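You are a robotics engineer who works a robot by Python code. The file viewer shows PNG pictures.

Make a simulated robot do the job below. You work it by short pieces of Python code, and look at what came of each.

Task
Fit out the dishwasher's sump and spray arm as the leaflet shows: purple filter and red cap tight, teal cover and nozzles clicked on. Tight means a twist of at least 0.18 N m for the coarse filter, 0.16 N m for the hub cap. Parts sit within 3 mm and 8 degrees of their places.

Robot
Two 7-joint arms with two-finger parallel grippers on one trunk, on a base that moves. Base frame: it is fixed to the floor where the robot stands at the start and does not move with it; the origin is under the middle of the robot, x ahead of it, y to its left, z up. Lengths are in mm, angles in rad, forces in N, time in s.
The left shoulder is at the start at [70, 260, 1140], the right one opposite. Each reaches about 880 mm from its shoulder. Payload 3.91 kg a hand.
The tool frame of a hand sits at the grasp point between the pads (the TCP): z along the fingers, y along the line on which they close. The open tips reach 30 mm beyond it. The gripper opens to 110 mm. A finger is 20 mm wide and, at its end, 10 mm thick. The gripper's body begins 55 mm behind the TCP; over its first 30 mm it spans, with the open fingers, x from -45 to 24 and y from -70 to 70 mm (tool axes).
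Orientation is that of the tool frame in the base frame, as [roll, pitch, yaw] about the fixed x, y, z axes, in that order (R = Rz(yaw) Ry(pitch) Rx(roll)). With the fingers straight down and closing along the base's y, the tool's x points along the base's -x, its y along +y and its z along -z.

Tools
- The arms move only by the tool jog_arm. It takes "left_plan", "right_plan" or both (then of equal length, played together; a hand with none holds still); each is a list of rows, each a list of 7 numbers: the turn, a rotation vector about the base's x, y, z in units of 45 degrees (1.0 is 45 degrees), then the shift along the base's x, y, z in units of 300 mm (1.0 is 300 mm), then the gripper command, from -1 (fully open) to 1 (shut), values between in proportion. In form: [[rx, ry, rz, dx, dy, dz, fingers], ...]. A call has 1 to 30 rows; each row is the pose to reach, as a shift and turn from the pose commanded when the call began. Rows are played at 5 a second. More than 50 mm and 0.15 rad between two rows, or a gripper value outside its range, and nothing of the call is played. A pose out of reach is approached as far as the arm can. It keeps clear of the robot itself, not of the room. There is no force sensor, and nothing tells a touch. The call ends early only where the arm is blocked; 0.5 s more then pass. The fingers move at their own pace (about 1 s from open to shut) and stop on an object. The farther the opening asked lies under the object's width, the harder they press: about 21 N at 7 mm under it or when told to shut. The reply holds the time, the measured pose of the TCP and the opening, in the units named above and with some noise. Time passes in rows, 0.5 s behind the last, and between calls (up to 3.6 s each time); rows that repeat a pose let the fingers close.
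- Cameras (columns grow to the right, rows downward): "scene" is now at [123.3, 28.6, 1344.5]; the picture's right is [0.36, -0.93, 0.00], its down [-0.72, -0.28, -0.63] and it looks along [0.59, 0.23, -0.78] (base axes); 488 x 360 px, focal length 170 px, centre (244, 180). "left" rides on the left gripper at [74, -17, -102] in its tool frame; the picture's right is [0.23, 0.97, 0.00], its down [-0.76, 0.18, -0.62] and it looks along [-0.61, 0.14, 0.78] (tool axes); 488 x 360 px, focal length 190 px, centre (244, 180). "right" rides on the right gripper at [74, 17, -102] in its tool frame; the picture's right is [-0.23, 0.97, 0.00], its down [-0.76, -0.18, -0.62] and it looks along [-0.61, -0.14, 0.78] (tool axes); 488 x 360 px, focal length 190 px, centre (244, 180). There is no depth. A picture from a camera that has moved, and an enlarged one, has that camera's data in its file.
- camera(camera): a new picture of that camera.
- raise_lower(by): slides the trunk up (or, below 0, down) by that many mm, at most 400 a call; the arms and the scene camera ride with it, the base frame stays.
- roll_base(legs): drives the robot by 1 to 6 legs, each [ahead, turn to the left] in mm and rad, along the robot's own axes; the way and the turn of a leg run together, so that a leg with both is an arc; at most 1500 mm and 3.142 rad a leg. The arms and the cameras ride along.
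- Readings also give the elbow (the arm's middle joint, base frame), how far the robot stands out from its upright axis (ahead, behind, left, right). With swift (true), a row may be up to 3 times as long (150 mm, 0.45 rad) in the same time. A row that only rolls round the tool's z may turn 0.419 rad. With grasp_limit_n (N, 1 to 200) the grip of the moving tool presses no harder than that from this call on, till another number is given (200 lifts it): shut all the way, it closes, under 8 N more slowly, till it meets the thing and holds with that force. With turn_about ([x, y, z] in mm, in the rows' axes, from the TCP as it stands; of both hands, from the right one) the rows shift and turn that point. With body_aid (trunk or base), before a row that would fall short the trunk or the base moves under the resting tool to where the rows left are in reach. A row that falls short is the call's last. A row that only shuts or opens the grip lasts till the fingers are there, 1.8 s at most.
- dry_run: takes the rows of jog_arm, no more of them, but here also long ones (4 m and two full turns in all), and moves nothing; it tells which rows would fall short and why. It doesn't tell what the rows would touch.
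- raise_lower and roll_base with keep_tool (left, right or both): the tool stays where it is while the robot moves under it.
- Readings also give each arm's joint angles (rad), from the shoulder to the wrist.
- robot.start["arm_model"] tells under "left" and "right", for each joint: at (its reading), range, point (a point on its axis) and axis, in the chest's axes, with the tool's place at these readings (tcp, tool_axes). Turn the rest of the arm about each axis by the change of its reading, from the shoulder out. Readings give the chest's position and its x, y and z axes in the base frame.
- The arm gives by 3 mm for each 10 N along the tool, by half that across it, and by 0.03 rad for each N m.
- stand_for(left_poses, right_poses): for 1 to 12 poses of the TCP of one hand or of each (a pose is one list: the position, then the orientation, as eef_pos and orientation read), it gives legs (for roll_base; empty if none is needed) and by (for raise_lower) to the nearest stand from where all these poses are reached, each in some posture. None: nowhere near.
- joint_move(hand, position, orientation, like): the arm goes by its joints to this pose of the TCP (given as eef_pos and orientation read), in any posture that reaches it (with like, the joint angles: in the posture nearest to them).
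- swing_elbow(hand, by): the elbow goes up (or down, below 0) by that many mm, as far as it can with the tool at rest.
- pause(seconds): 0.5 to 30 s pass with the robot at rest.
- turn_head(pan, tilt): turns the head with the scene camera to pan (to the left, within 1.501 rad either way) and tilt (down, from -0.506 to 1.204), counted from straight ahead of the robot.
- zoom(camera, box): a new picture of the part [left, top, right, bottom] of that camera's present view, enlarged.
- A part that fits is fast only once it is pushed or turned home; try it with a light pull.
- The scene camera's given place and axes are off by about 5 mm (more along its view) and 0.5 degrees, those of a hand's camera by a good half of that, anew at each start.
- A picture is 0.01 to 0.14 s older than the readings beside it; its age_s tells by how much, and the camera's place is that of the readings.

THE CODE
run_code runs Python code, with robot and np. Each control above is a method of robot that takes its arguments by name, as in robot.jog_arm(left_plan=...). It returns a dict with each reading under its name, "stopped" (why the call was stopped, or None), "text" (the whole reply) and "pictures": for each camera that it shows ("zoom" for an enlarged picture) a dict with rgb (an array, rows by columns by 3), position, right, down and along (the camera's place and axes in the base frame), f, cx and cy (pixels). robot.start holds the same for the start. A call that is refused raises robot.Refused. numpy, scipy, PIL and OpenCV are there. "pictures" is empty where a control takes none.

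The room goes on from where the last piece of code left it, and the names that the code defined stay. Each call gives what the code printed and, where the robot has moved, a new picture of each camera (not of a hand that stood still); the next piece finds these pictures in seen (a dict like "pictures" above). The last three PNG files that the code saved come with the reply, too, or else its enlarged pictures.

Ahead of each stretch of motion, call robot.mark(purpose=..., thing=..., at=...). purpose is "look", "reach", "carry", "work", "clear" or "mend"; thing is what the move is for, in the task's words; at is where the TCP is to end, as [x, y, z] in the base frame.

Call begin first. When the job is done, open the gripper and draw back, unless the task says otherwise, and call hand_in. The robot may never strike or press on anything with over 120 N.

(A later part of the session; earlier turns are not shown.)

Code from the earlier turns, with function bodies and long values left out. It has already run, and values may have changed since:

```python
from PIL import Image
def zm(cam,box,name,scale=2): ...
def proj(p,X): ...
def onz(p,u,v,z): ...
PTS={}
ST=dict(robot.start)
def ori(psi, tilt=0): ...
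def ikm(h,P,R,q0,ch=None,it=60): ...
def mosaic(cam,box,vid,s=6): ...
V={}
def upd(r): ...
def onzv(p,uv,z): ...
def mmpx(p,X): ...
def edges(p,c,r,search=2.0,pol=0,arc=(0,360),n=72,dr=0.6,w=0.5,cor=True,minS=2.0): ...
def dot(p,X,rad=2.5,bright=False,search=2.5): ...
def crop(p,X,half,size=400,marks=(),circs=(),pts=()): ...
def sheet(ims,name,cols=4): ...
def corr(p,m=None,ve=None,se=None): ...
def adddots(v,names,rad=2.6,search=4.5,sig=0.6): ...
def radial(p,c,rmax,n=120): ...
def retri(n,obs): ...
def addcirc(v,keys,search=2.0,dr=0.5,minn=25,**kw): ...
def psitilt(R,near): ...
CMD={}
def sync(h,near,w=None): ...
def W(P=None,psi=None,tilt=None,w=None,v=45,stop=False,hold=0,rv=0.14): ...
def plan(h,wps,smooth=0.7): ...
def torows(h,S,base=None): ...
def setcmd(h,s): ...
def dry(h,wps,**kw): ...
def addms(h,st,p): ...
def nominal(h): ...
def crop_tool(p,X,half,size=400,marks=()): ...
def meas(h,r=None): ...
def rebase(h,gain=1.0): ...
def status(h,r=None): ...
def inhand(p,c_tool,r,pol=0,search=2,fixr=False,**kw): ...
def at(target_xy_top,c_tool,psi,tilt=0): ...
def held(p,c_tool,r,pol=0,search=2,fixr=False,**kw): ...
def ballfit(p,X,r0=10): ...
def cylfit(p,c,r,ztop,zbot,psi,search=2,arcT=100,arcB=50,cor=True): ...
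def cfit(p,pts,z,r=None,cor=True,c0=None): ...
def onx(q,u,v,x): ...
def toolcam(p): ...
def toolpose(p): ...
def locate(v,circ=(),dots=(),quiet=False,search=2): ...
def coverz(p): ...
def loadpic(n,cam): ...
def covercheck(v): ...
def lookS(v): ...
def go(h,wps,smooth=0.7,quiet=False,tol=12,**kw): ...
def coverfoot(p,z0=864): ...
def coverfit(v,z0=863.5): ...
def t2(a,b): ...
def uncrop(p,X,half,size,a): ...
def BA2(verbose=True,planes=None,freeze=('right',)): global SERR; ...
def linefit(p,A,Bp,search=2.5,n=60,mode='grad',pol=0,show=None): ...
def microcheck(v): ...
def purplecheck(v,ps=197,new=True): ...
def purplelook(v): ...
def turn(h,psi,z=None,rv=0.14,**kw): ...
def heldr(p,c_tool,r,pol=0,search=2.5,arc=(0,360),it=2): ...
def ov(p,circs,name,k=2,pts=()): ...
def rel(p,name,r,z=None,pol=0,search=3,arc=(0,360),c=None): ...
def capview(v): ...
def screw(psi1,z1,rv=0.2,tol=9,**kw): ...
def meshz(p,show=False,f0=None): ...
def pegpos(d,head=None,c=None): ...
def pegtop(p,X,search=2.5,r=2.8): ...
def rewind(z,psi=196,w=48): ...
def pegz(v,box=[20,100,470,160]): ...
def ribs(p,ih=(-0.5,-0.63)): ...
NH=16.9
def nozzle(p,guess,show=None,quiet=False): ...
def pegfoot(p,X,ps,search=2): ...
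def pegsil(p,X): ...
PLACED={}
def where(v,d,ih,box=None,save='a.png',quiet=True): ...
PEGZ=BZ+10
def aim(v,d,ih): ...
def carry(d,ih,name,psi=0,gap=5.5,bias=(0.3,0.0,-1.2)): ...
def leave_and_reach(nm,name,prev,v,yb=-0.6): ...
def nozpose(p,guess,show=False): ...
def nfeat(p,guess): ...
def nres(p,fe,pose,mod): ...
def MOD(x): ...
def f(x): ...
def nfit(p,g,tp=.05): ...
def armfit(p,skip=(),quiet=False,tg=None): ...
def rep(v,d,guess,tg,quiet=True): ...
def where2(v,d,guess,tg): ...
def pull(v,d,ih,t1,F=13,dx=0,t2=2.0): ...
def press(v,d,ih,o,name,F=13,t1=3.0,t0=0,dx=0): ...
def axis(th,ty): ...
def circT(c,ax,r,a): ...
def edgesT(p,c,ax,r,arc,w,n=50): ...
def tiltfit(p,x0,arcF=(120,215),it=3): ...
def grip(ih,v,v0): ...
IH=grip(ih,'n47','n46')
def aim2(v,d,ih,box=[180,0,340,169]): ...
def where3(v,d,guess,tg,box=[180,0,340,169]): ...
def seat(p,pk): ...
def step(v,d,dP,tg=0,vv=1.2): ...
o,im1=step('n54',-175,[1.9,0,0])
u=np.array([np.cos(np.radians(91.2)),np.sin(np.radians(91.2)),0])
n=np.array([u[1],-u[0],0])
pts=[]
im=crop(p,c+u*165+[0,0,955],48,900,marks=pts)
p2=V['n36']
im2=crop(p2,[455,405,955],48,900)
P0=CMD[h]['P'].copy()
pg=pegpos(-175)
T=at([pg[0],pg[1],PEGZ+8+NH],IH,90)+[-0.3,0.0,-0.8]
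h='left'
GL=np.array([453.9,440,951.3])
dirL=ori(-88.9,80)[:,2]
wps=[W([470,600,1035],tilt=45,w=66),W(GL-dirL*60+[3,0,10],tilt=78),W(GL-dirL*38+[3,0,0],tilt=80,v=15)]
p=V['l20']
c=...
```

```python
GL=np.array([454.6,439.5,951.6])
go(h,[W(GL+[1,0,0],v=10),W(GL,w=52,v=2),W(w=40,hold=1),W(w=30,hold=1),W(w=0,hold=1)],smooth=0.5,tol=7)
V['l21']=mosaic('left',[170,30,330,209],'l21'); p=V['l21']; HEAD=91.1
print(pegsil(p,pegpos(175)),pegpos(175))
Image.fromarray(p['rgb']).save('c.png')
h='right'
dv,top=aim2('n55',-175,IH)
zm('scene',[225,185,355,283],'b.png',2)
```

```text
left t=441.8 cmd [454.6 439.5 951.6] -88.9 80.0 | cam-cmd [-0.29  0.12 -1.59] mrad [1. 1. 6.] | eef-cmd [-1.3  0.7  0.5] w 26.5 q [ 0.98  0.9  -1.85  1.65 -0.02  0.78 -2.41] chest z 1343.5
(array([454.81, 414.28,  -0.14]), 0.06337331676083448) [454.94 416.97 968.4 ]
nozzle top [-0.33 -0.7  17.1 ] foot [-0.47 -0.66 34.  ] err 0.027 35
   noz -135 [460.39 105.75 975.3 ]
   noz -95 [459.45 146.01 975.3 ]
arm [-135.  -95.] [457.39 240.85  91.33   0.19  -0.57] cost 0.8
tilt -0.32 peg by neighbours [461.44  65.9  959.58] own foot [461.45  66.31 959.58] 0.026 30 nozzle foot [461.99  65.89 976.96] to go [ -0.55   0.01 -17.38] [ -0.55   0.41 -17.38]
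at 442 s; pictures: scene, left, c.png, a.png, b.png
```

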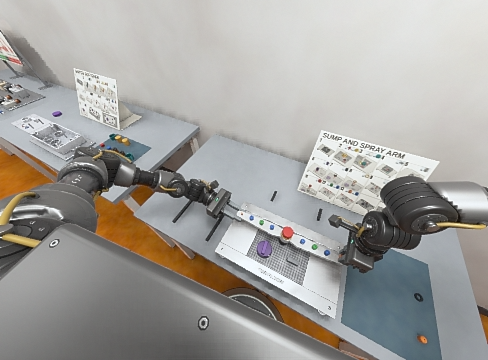

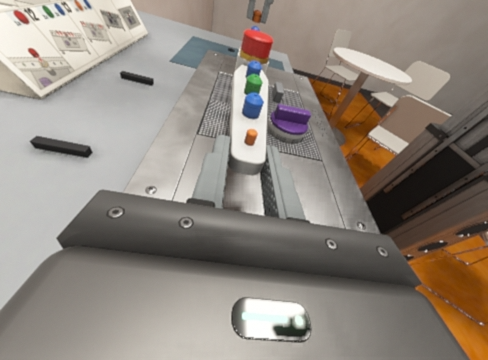

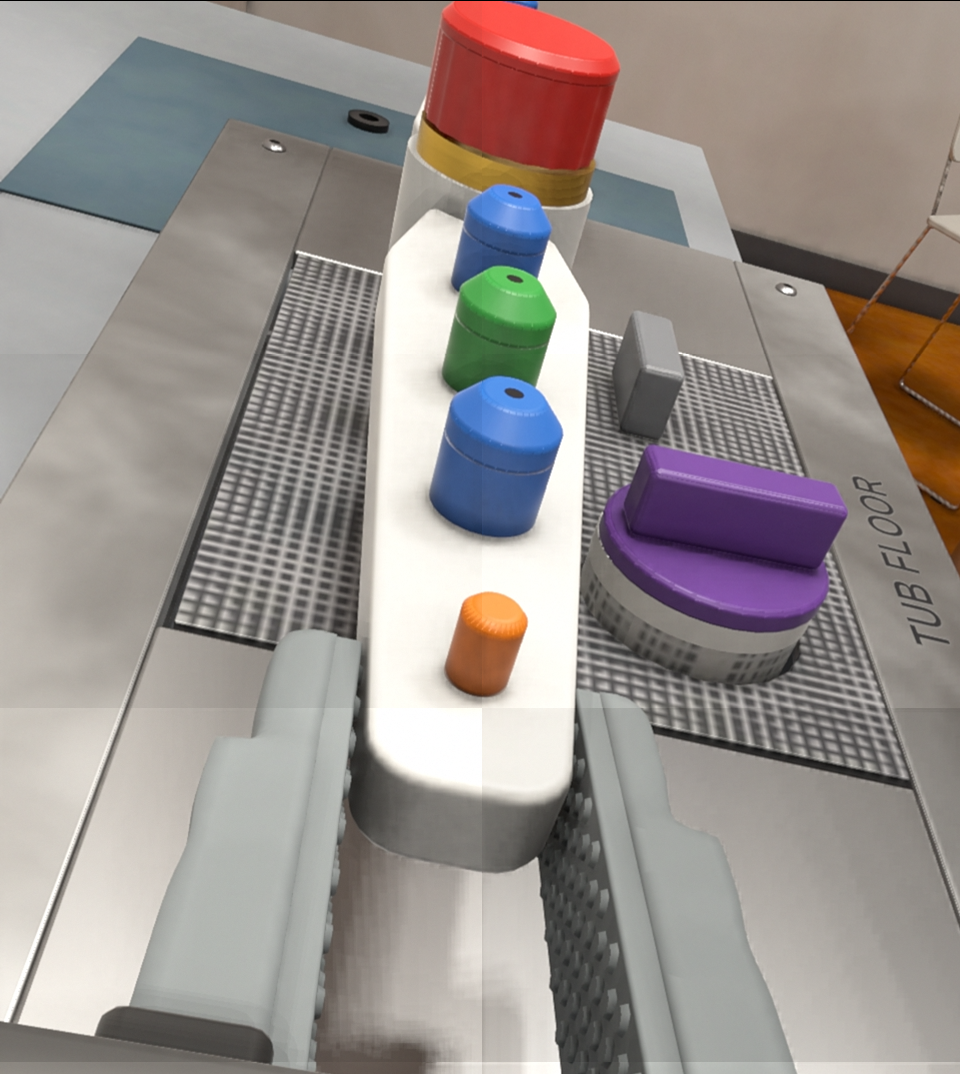

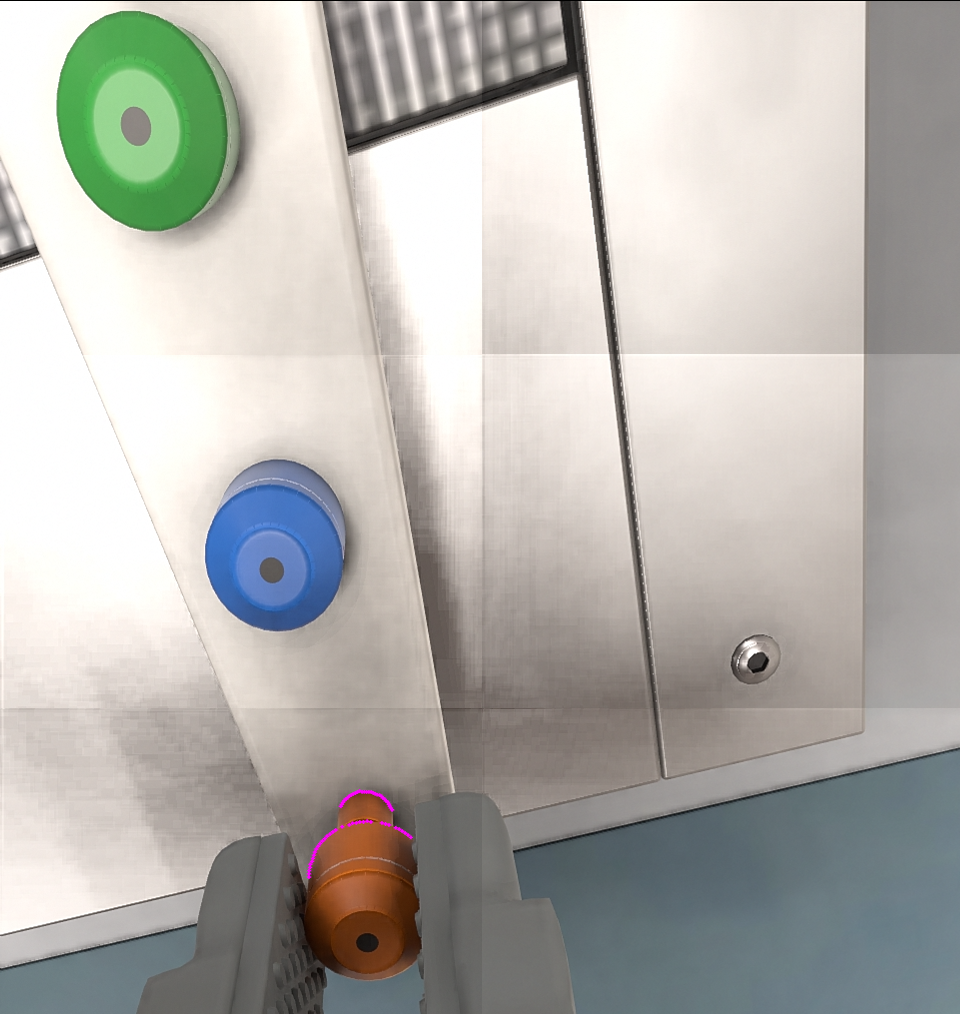

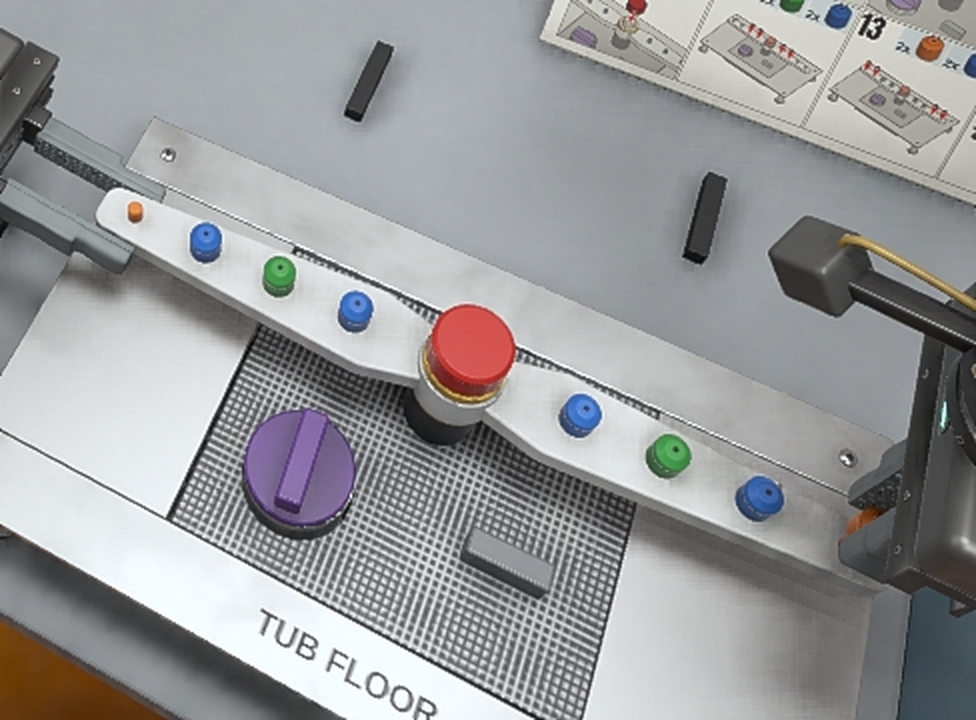

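```python
robot.mark(purpose='work',thing='orange nozzle',at=[461.5,67.5,988])
P0=CMD[h]['P'].copy()
go(h,[W(P0+[-0.4,0,-4],v=2.5),W(P0+[-0.4,0,-11.5],v=2.5)],smooth=0.5,tol=8)
def look(v,d,tg=0,box=[180,0,340,169]):
    V[v]=mosaic('right',box,v); p=V[v]; P,R=toolpose(p); top,foot,F=nozzle(p,IH,quiet=True); nf=P+R@foot
    fn,x=armfit(p,skip=(d,),quiet=True,tg=tg); pk=fn(d); print(v,'in hand',top,foot,'heading',round(x[2],2),'tilt',round(x[4]*.573,2),'blade z',round(pk[2],2),'foot - peg foot',nf-pk,'seat',seat(p,pk))
    print('left',np.array(ST['left_eef_pos'])-CMD['left']['P'],ST['left_gripper_width'])
    sheet([crop(p,P+R@np.array([0,0,30]),18,500)],'a.png',1); return nf-pk
o=look('n56',-175)
```

```text
right t=443.4 cmd [461.62  67.43 998.1 ] 90.0 0.0 | cam-cmd [0.11 0.92 2.38] mrad [-2. -0. -7.] | eef-cmd [ 0.08 -0.83  1.9 ] w 15.1 q [ 1.61  0.5  -1.99  2.31 -1.25 -0.23 -1.24] chest z 1343.5
n56 in hand [-0.32 -0.69 17.1 ] [-0.49 -0.63 34.  ] heading 91.06 tilt 0.14 blade z 957.96 foot - peg foot [0.02 0.25 8.52] seat (7.84, 'depth in hand', 17.78)
left [-1.   0.9  0.8] 26.5
at 443 s; pictures: scene, right, a.png
```

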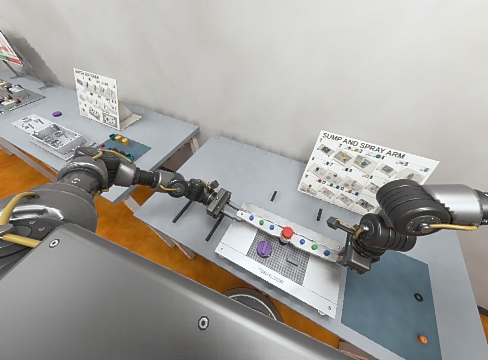

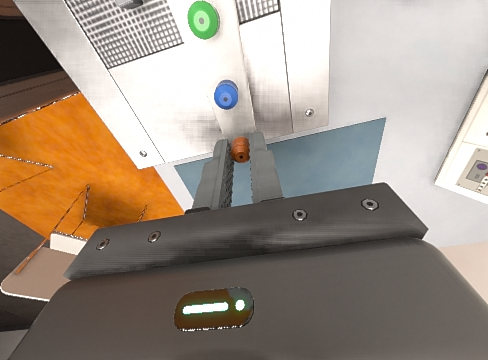

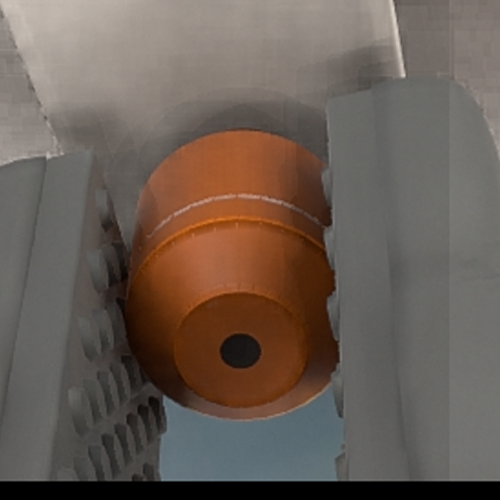

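```python
P0=CMD[h]['P'].copy()
go(h,[W(P0+[0,-0.2,-13.5],v=2.5,hold=1)],smooth=0.5,tol=9)
o=look('n57',-175,tg=1)
```

```text
right t=445.2 cmd [461.62  67.23 984.6 ] 90.0 0.0 | cam-cmd [ 0.68 -0.02  4.96] mrad [ 0. -2. -7.] | eef-cmd [-0.72 -1.43  5.1 ] w 15.1 q [ 1.59  0.5  -2.02  2.28 -1.22 -0.26 -1.28] chest z 1344.4
n57 in hand [-0.32 -0.68 17.1 ] [-0.58 -0.7  34.  ] heading 91.24 tilt 0.86 blade z 955.85 foot - peg foot [-0.03  0.02 -0.29] seat (-0.69, 'depth in hand', 17.5)
left [-0.9  1.5  3.7] 26.5
at 445 s; pictures: scene, right, a.png
```

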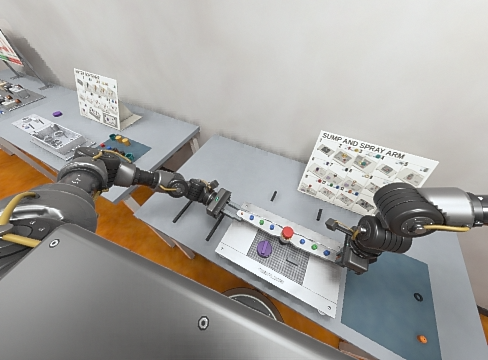

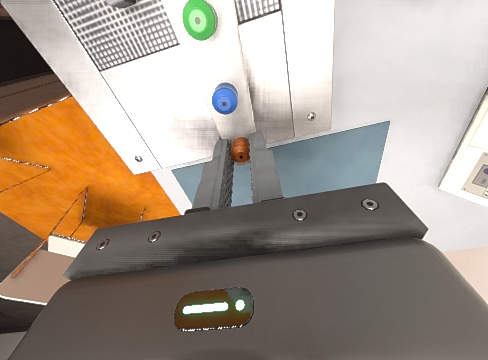

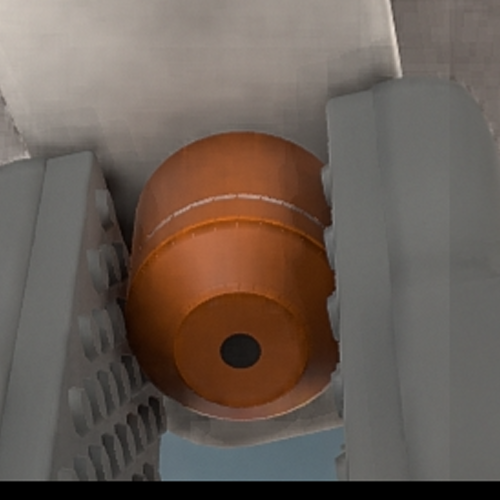

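```python
P0=CMD[h]['P'].copy()
go(h,[W(P0+[0,0.2,6.5],v=3.5)],quiet=True)
go(h,[W(hold=3),W(P0+[0,0.3,12.5],v=2)],grasp_limit_n=2.0)
o=look('n58',-175,tg=-0.5)
```

```text
right t=448.3 cmd [461.62  67.53 997.1 ] 90.0 0.0 | cam-cmd [ 1.41  0.47 -0.55] mrad [ 0.  3. -6.] | eef-cmd [ 0.98 -0.83 -1.8 ] w 15.8 q [ 1.61  0.5  -2.01  2.29 -1.23 -0.24 -1.26] chest z 1344.1
n58 in hand [ 0.49 -0.44 17.1 ] [ 0.15 -0.46 34.  ] heading 91.47 tilt -0.99 blade z 961.56 foot - peg foot [0.1  1.06 0.99] seat (-1.28, 'depth in hand', 19.36)
left [-1.1 -0.4 -0.1] 26.5
at 448 s; pictures: scene, right, left, a.png
```

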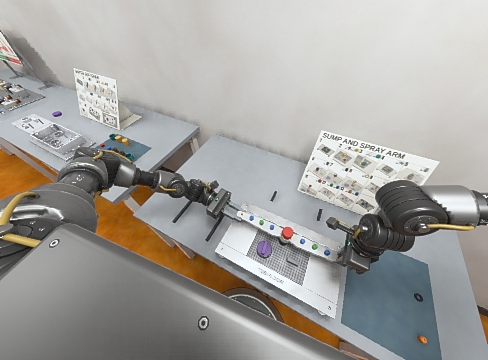

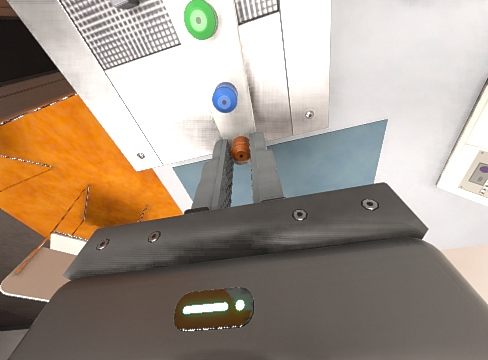

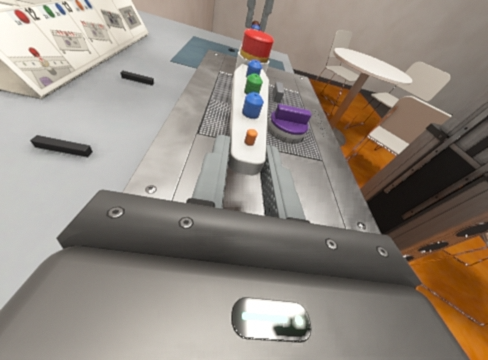

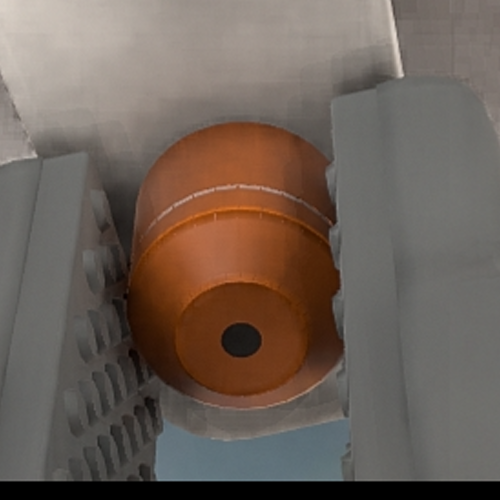

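```python
PLACED[-175]=np.zeros(2); HEAD=91.2
P0=CMD[h]['P'].copy(); N=PTS['o1']; G=np.array([N[0],N[1]-0.3,872.6])
wps=[W([P0[0],P0[1],1020],v=20),W([P0[0]+8,P0[1]-20,1032],v=30,psi=82),W([465,-60,1010],w=32,psi=45),W([G[0]+12,G[1]+15,945],psi=-5),W(G+[0,0,32],v=30,psi=-15),W(G,v=12)]
assert dry(h,wps)
pg=pegpos(175); print(dry(h,wps+[W([450,-100,1000],psi=-30),W([500,15,1035],psi=-50),W([485,220,1050],psi=-80),W([pg[0],pg[1],1025],psi=-90),W([pg[0],pg[1]+1,982])]))
robot.mark(purpose='clear',thing='orange nozzle',at=[P0[0],P0[1],1030])
go(h,[W(w=28,hold=2),W([P0[0],P0[1],P0[2]+8],v=8)],quiet=True,smooth=0.3)
robot.mark(purpose='reach',thing='orange nozzle',at=list(G))
go(h,wps,grasp_limit_n=200)
V['n59']=mosaic('right',[200,110,281,169],'n59'); p=V['n59']; P,R=toolpose(p)
z=(P[2]+ST['right_eef_pos'][2])/2
uv=dot(p,N,rad=2.2,search=4); X=onz(corr(p),uv[0],uv[1],P[2]-(z-N[2])); ih=R.T@(X-P); print('nozzle in hand',ih)
Image.fromarray(p['rgb']).save('a.png'); zm('scene',[225,185,355,283],'b.png',2)
```

```text
19 rows: every row is in reach
36 rows: every row is in reach
True
right t=454.0 cmd [ 397.19 -226.86  872.6 ] -15.0 0.0 | cam-cmd [-1.23 -0.62  0.16] mrad [ 1.  5. -3.] | eef-cmd [-0.19 -0.74  0.4 ] w 31.6 q [ 1.26  1.38 -2.12  2.05 -0.79 -0.41 -0.66] chest z 1340.9
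nozzle in hand [ 1.07  0.06 15.61]
at 454 s; pictures: scene, right, a.png, b.png
```

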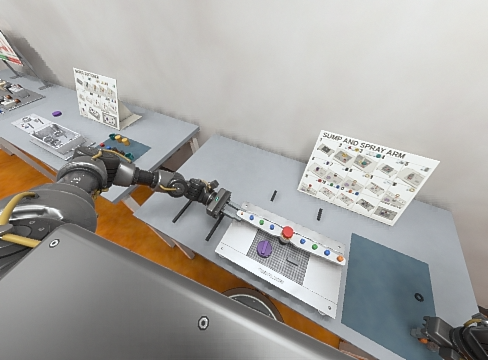

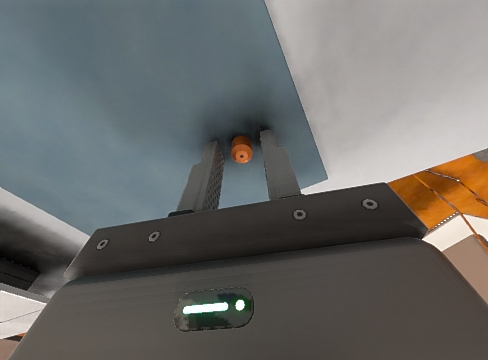

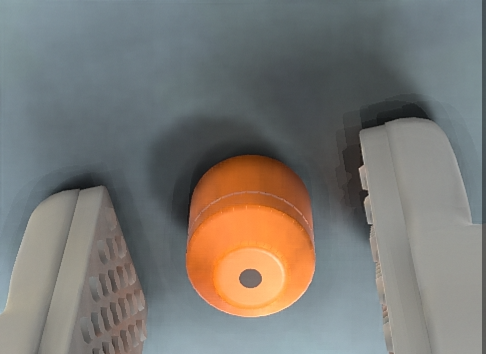

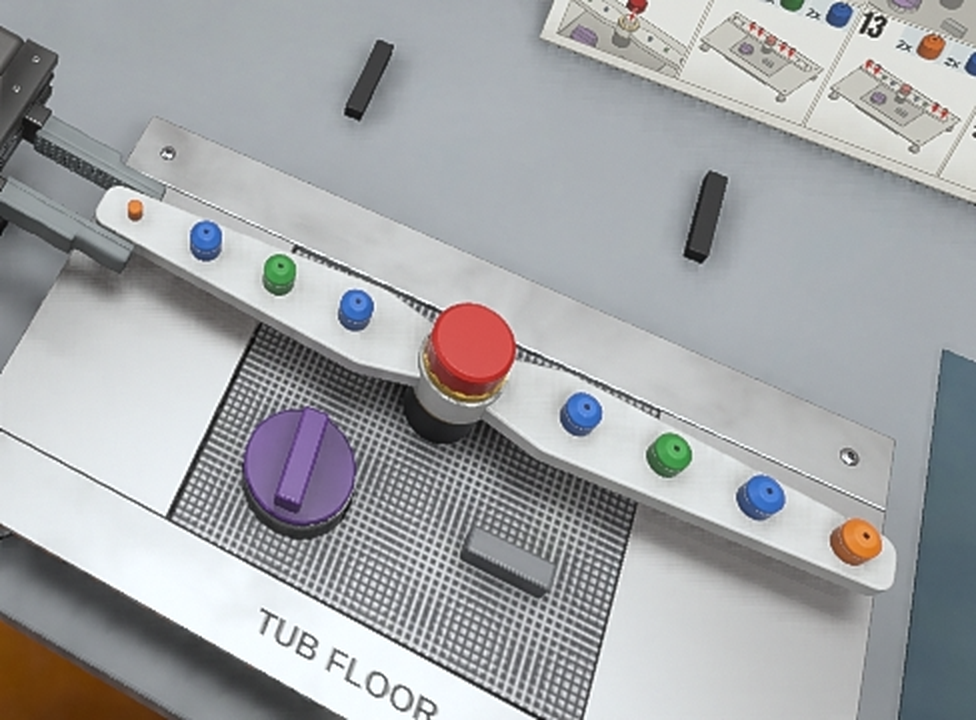

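```python
IH=grip(ih,'n60','n59')
P0=CMD[h]['P'].copy(); pg=pegpos(175)
T=at([pg[0],pg[1],PEGZ+7+NH],IH,-90)+[0.5,0.3,-0.8]
wps=[W(P0+[0,0,25],v=16),W([435,-160,965],psi=-22,v=40),W([500,15,1035],psi=-48),W([485,220,1050],psi=-80),W([T[0]+5,T[1]-28,1042],psi=-90),W(T+[0,0,14],v=22),W(T,v=5)]
assert dry(h,wps)
robot.mark(purpose='carry',thing='orange nozzle',at=[T[0],T[1],T[2]-17])
go(h,wps)
dv,top=aim2('n61',175,IH)
V['l22']=mosaic('left',[200,70,300,169],'l22'); Image.fromarray(V['l22']['rgb']).save('b.png')
print('left',np.array(ST['left_eef_pos'])-CMD['left']['P'],ST['left_gripper_width'])
```

```text
before [ 1.19  0.11 15.35] 15.47737594858048
right t=455.3 cmd [ 398.1  -227.11  873.89] -15.0 0.0 | cam-cmd [-1.19  0.19  0.57] mrad [-1.  4. -3.] | eef-cmd [ 0.3  -0.29  0.01] w 14.9 q [ 1.26  1.38 -2.12  2.05 -0.8  -0.41 -0.66] chest z 1340.9
fit [-0.22 -0.63 16.51] [-0.17 -0.66 33.41] [ 0.19 -0.11] 0.024 by readings 16.88218069971856
nozzle top [-0.3  -0.65 16.7 ] foot [-0.28 -0.7  33.6 ] err 0.02 40
23 rows: every row is in reach
right t=460.2 cmd [ 454.48  416.96 1008.2 ] -90.0 0.0 | cam-cmd [-0.68  0.27  1.09] mrad [  1.   2. -10.] | eef-cmd [-1.38  0.34  1.5 ] w 14.9 q [ 1.57 -0.41 -1.85  1.33 -1.3   0.07  1.88] chest z 1345.2
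nozzle top [-0.37 -0.65 16.7 ] foot [-0.37 -0.7  33.6 ] err 0.027 39
   noz 95 [456.62 337.35 975.3 ]
   noz 135 [455.88 377.41 975.3 ]
arm [ 95. 135.] [458.36 242.4   91.07   0.04   0.13] cost 0.1
tilt 0.08 peg by neighbours [455.1  417.37 958.67] own foot [455.04 417.08 958.67] 0.023 30 nozzle foot [454.42 417.64 975.69] to go [  0.68  -0.27 -17.01] [  0.62  -0.57 -17.01]
left [-1.   0.   0.3] 26.5
at 460 s; pictures: scene, right, a.png, b.png
```

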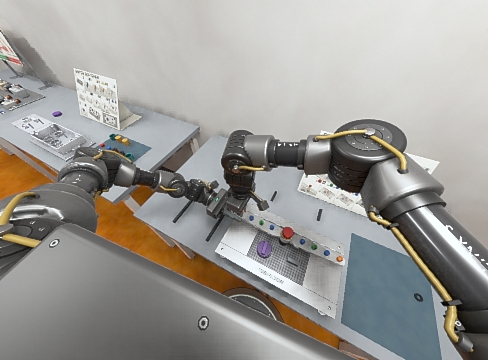

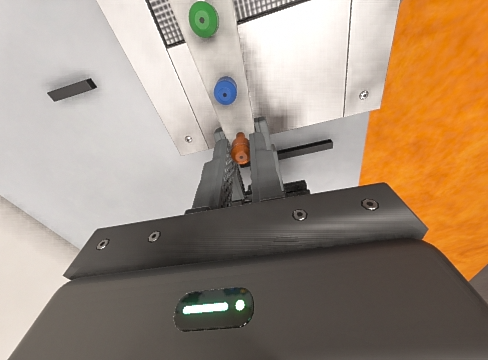

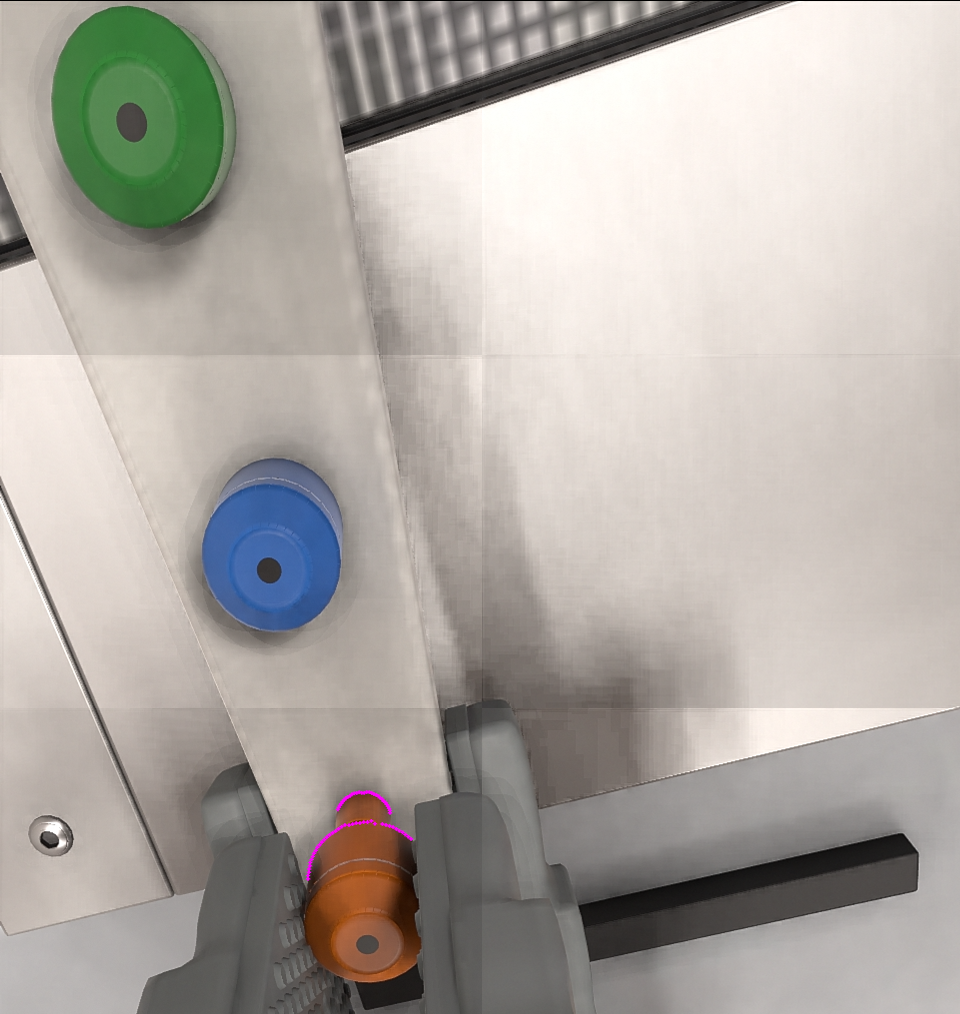

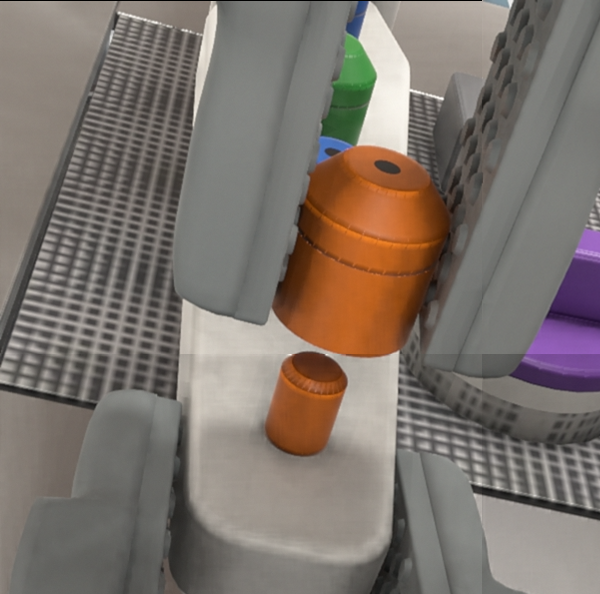

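```python
P0=CMD[h]['P'].copy()
wps=[W(P0+[0.5,-0.4,-4],v=2.5),W(P0+[0.5,-0.4,-11],v=2.5)]
assert dry(h,wps+[W(P0+[0.5,-0.4,-24])])
robot.mark(purpose='work',thing='orange nozzle',at=[P0[0]+.5,P0[1]-.4,989])
go(h,wps,smooth=0.5,tol=8)
o=look('n62',175)
V['l23']=mosaic('left',[200,70,300,169],'l23'); Image.fromarray(V['l23']['rgb']).save('b.png')
```

```text
7 rows: every row is in reach
right t=461.9 cmd [454.98 416.56 997.2 ] -90.0 0.0 | cam-cmd [-1.73 -0.26  2.34] mrad [ 1.  3. -8.] | eef-cmd [-0.78 -0.56  2.1 ] w 14.9 q [ 1.54 -0.41 -1.84  1.31 -1.31  0.04  1.86] chest z 1343.8
n62 in hand [-0.37 -0.65 16.7 ] [-0.37 -0.69 33.6 ] heading 91.25 tilt -0.03 blade z 958.23 foot - peg foot [ 0.04 -0.08  7.71] seat (7.57, 'depth in hand', 16.84)
left [-1.3 -0.2  0. ] 26.5
at 462 s; pictures: scene, right, a.png, b.png
```

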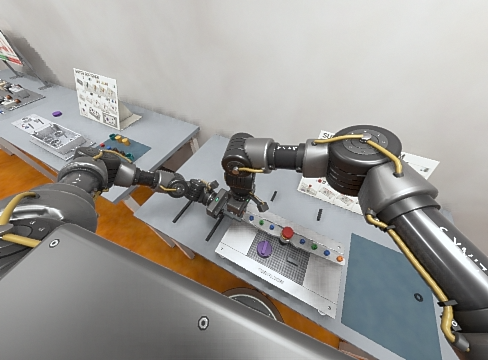

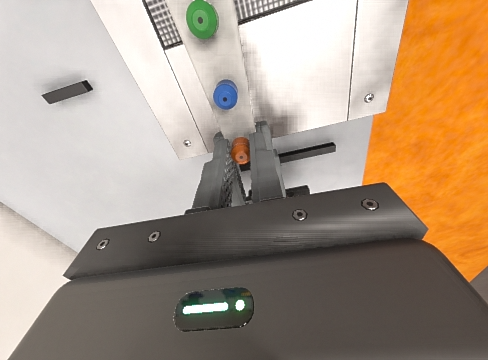

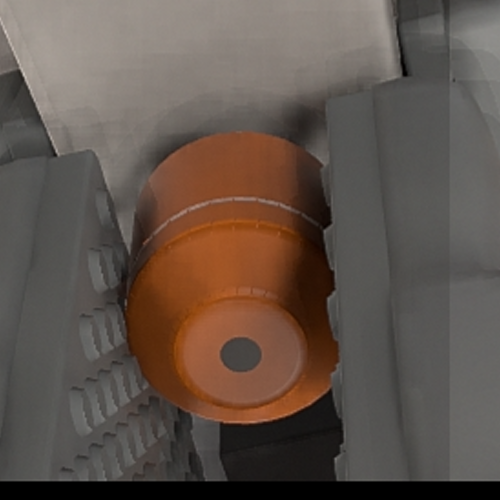

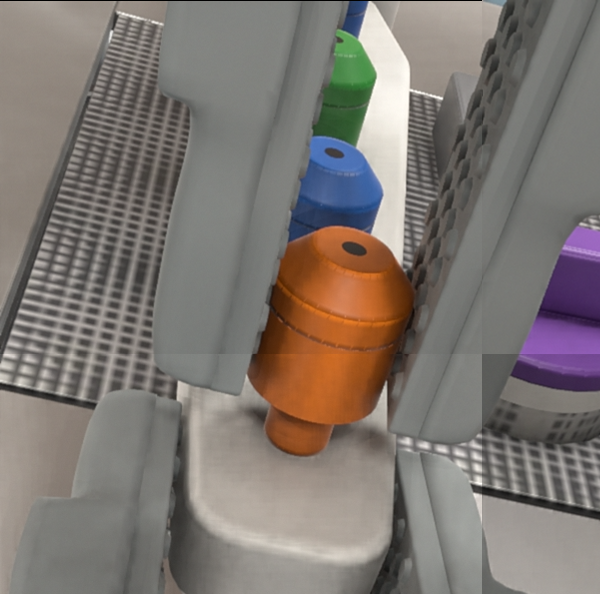

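```python
P0=CMD[h]['P'].copy()
go(h,[W(P0+[0,0.2,-13.3],v=2.5,hold=1)],smooth=0.5,tol=9)
o=look('n63',175,tg=-0.8)
V['l24']=mosaic('left',[200,70,300,169],'l24'); Image.fromarray(V['l24']['rgb']).save('b.png')
```

```text
right t=463.7 cmd [454.98 416.76 983.9 ] -90.0 0.0 | cam-cmd [ 0.02 -0.1   4.85] mrad [-2.  4. -7.] | eef-cmd [0.32 0.64 5.9 ] w 14.9 q [ 1.49 -0.41 -1.8   1.27 -1.36 -0.02  1.82] chest z 1341.5
n63 in hand [-0.37 -0.64 16.7 ] [-0.48 -0.67 33.6 ] heading 91.2 tilt -0.92 blade z 955.64 foot - peg foot [-0.08  0.05 -0.5 ] seat (-0.57, 'depth in hand', 16.77)
left [-0.8  0.7 -0.6] 26.5
at 464 s; pictures: scene, right, a.png, b.png
```

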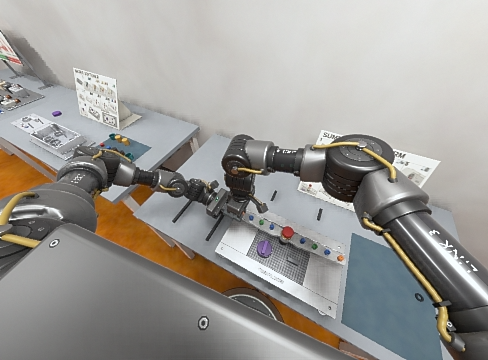

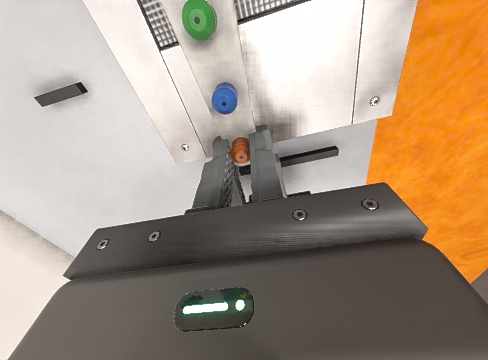

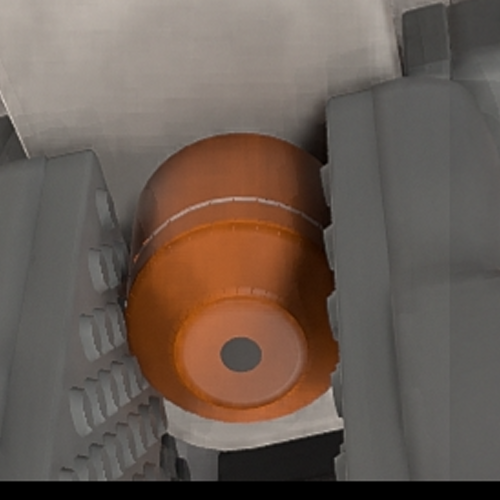

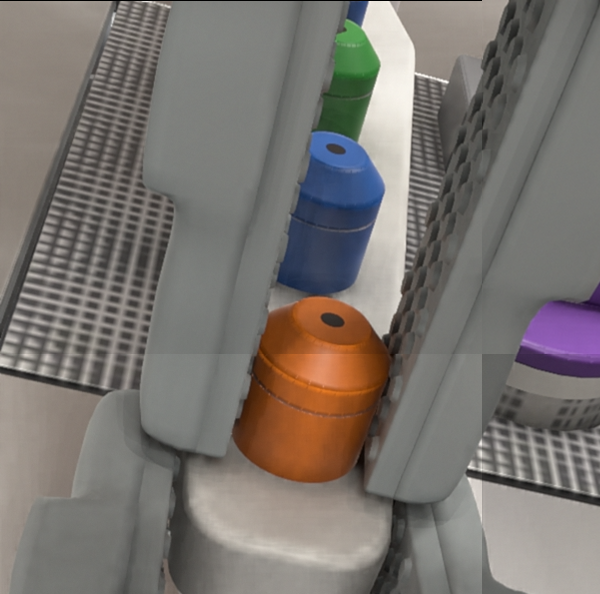

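```python
P0=CMD[h]['P'].copy()
go(h,[W(P0+[0,-0.2,6.5],v=3.5)],quiet=True)
go(h,[W(hold=3),W(P0+[0,-0.3,12.3],v=2)],grasp_limit_n=2.0)
o=look('n64',175,tg=0.5)
V['l25']=mosaic('left',[200,70,300,169],'l25'); Image.fromarray(V['l25']['rgb']).save('b.png')
```

```text
right t=466.9 cmd [454.98 416.46 996.2 ] -90.0 0.0 | cam-cmd [-1.19  1.81  0.41] mrad [ 3. -2. -7.] | eef-cmd [-0.38  0.14 -0.4 ] w 15.7 q [ 1.53 -0.41 -1.83  1.3  -1.32  0.02  1.85] chest z 1340.3
n64 in hand [ 1.42 -0.29 16.69] [ 1.04 -0.33 33.59] heading 91.29 tilt 0.81 blade z 961.04 foot - peg foot [-0.24 -1.29  1.98] seat (-0.86, 'depth in hand', 19.53)
left [-0.2  0.9  2.3] 26.5
at 467 s; pictures: scene, right, left, a.png, b.png
```

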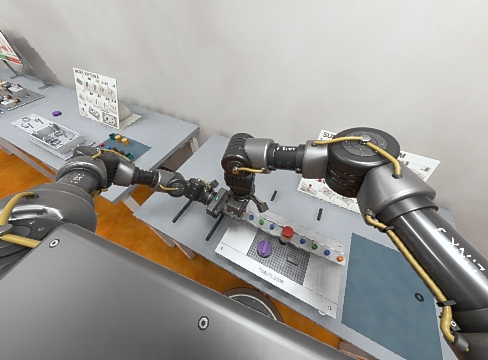

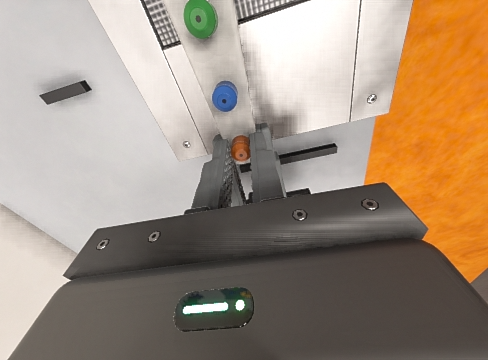

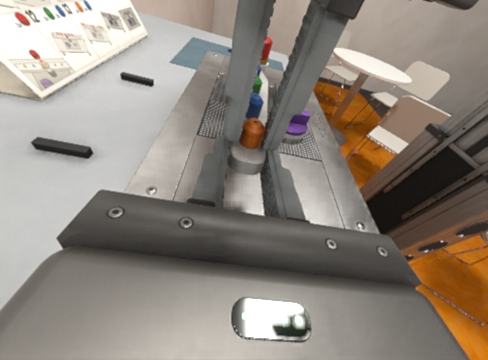

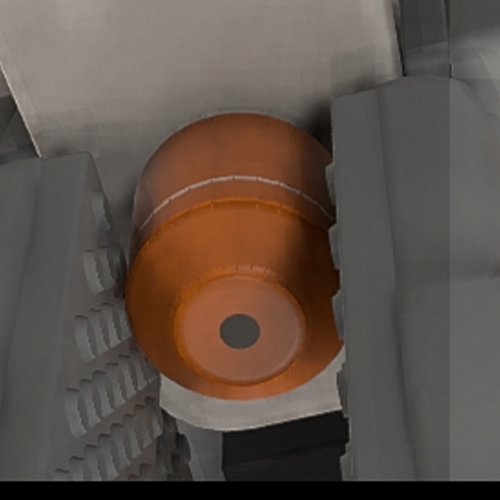

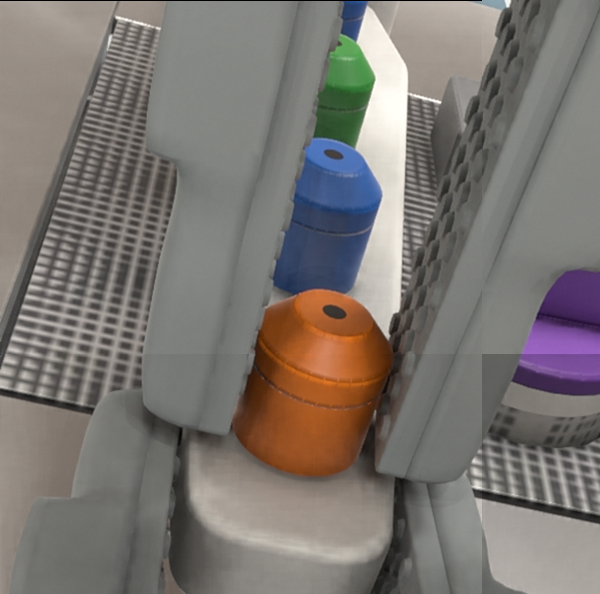

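```python
PLACED[175]=np.zeros(2)
P0=CMD[h]['P'].copy()
wps=[W([P0[0],P0[1],1024],v=20),W([P0[0]+5,P0[1]-18,1052],v=30,psi=-82),W([470,242,1075],psi=0)]
assert dry(h,wps)
robot.mark(purpose='clear',thing='orange nozzle',at=[470,242,1075])
go(h,[W(w=28,hold=2),W([P0[0],P0[1],P0[2]+8],v=8)],quiet=True,smooth=0.3)
go(h,[W([P0[0],P0[1],1024],v=20),W([P0[0]+5,P0[1]-18,1052],v=30,psi=-82,w=50),W([465,242,1075],psi=0,w=80)],grasp_limit_n=200)
V['f1']=mosaic('right',[40,50,450,170],'f1'); p=V['f1']; Image.fromarray(p['rgb']).resize((1845,540)).save('a.png')
print(armfit(p,tg=0)[1])
V['l26']=mosaic('left',[170,30,330,209],'l26'); 
Image.fromarray(np.hstack([V['l21']['rgb'][:320,360:680],V['l26']['rgb'][:320,360:680]])).resize((1600,800),Image.BICUBIC).save('b.png')
Image.fromarray(V['l26']['rgb']).save('c.png')
```

```text
15 rows: every row is in reach
right t=471.8 cmd [ 465.  242. 1075.] 0.0 0.0 | cam-cmd [-1.59 -0.16 -0.26] mrad [ 6.  0. -4.] | eef-cmd [-1.4  0.7  0. ] w 79.6 q [ 1.88  0.01 -1.97  2.05 -1.08  0.1   0.56] chest z 1345.9
   noz -175 [462.01  67.73 975.3 ]
   noz -135 [460.99 107.18 975.3 ]
   noz -95 [459.97 146.75 975.3 ]
   noz -55 [459.19 186.72 975.3 ]
   noz 55 [456.73 296.64 975.3 ]
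   noz 95 [455.85 336.71 975.3 ]
   noz 135 [455.01 376.57 975.3 ]
   noz 175 [454.01 416.51 975.3 ]
arm [-175. -135.  -95.  -55.   55.   95.  135.  175.] [457.78 241.72  91.22  -0.5    0.31] cost 9.8
[457.78 241.72  91.22  -0.5    0.31]
at 472 s; pictures: scene, right, a.png, b.png, c.png
```

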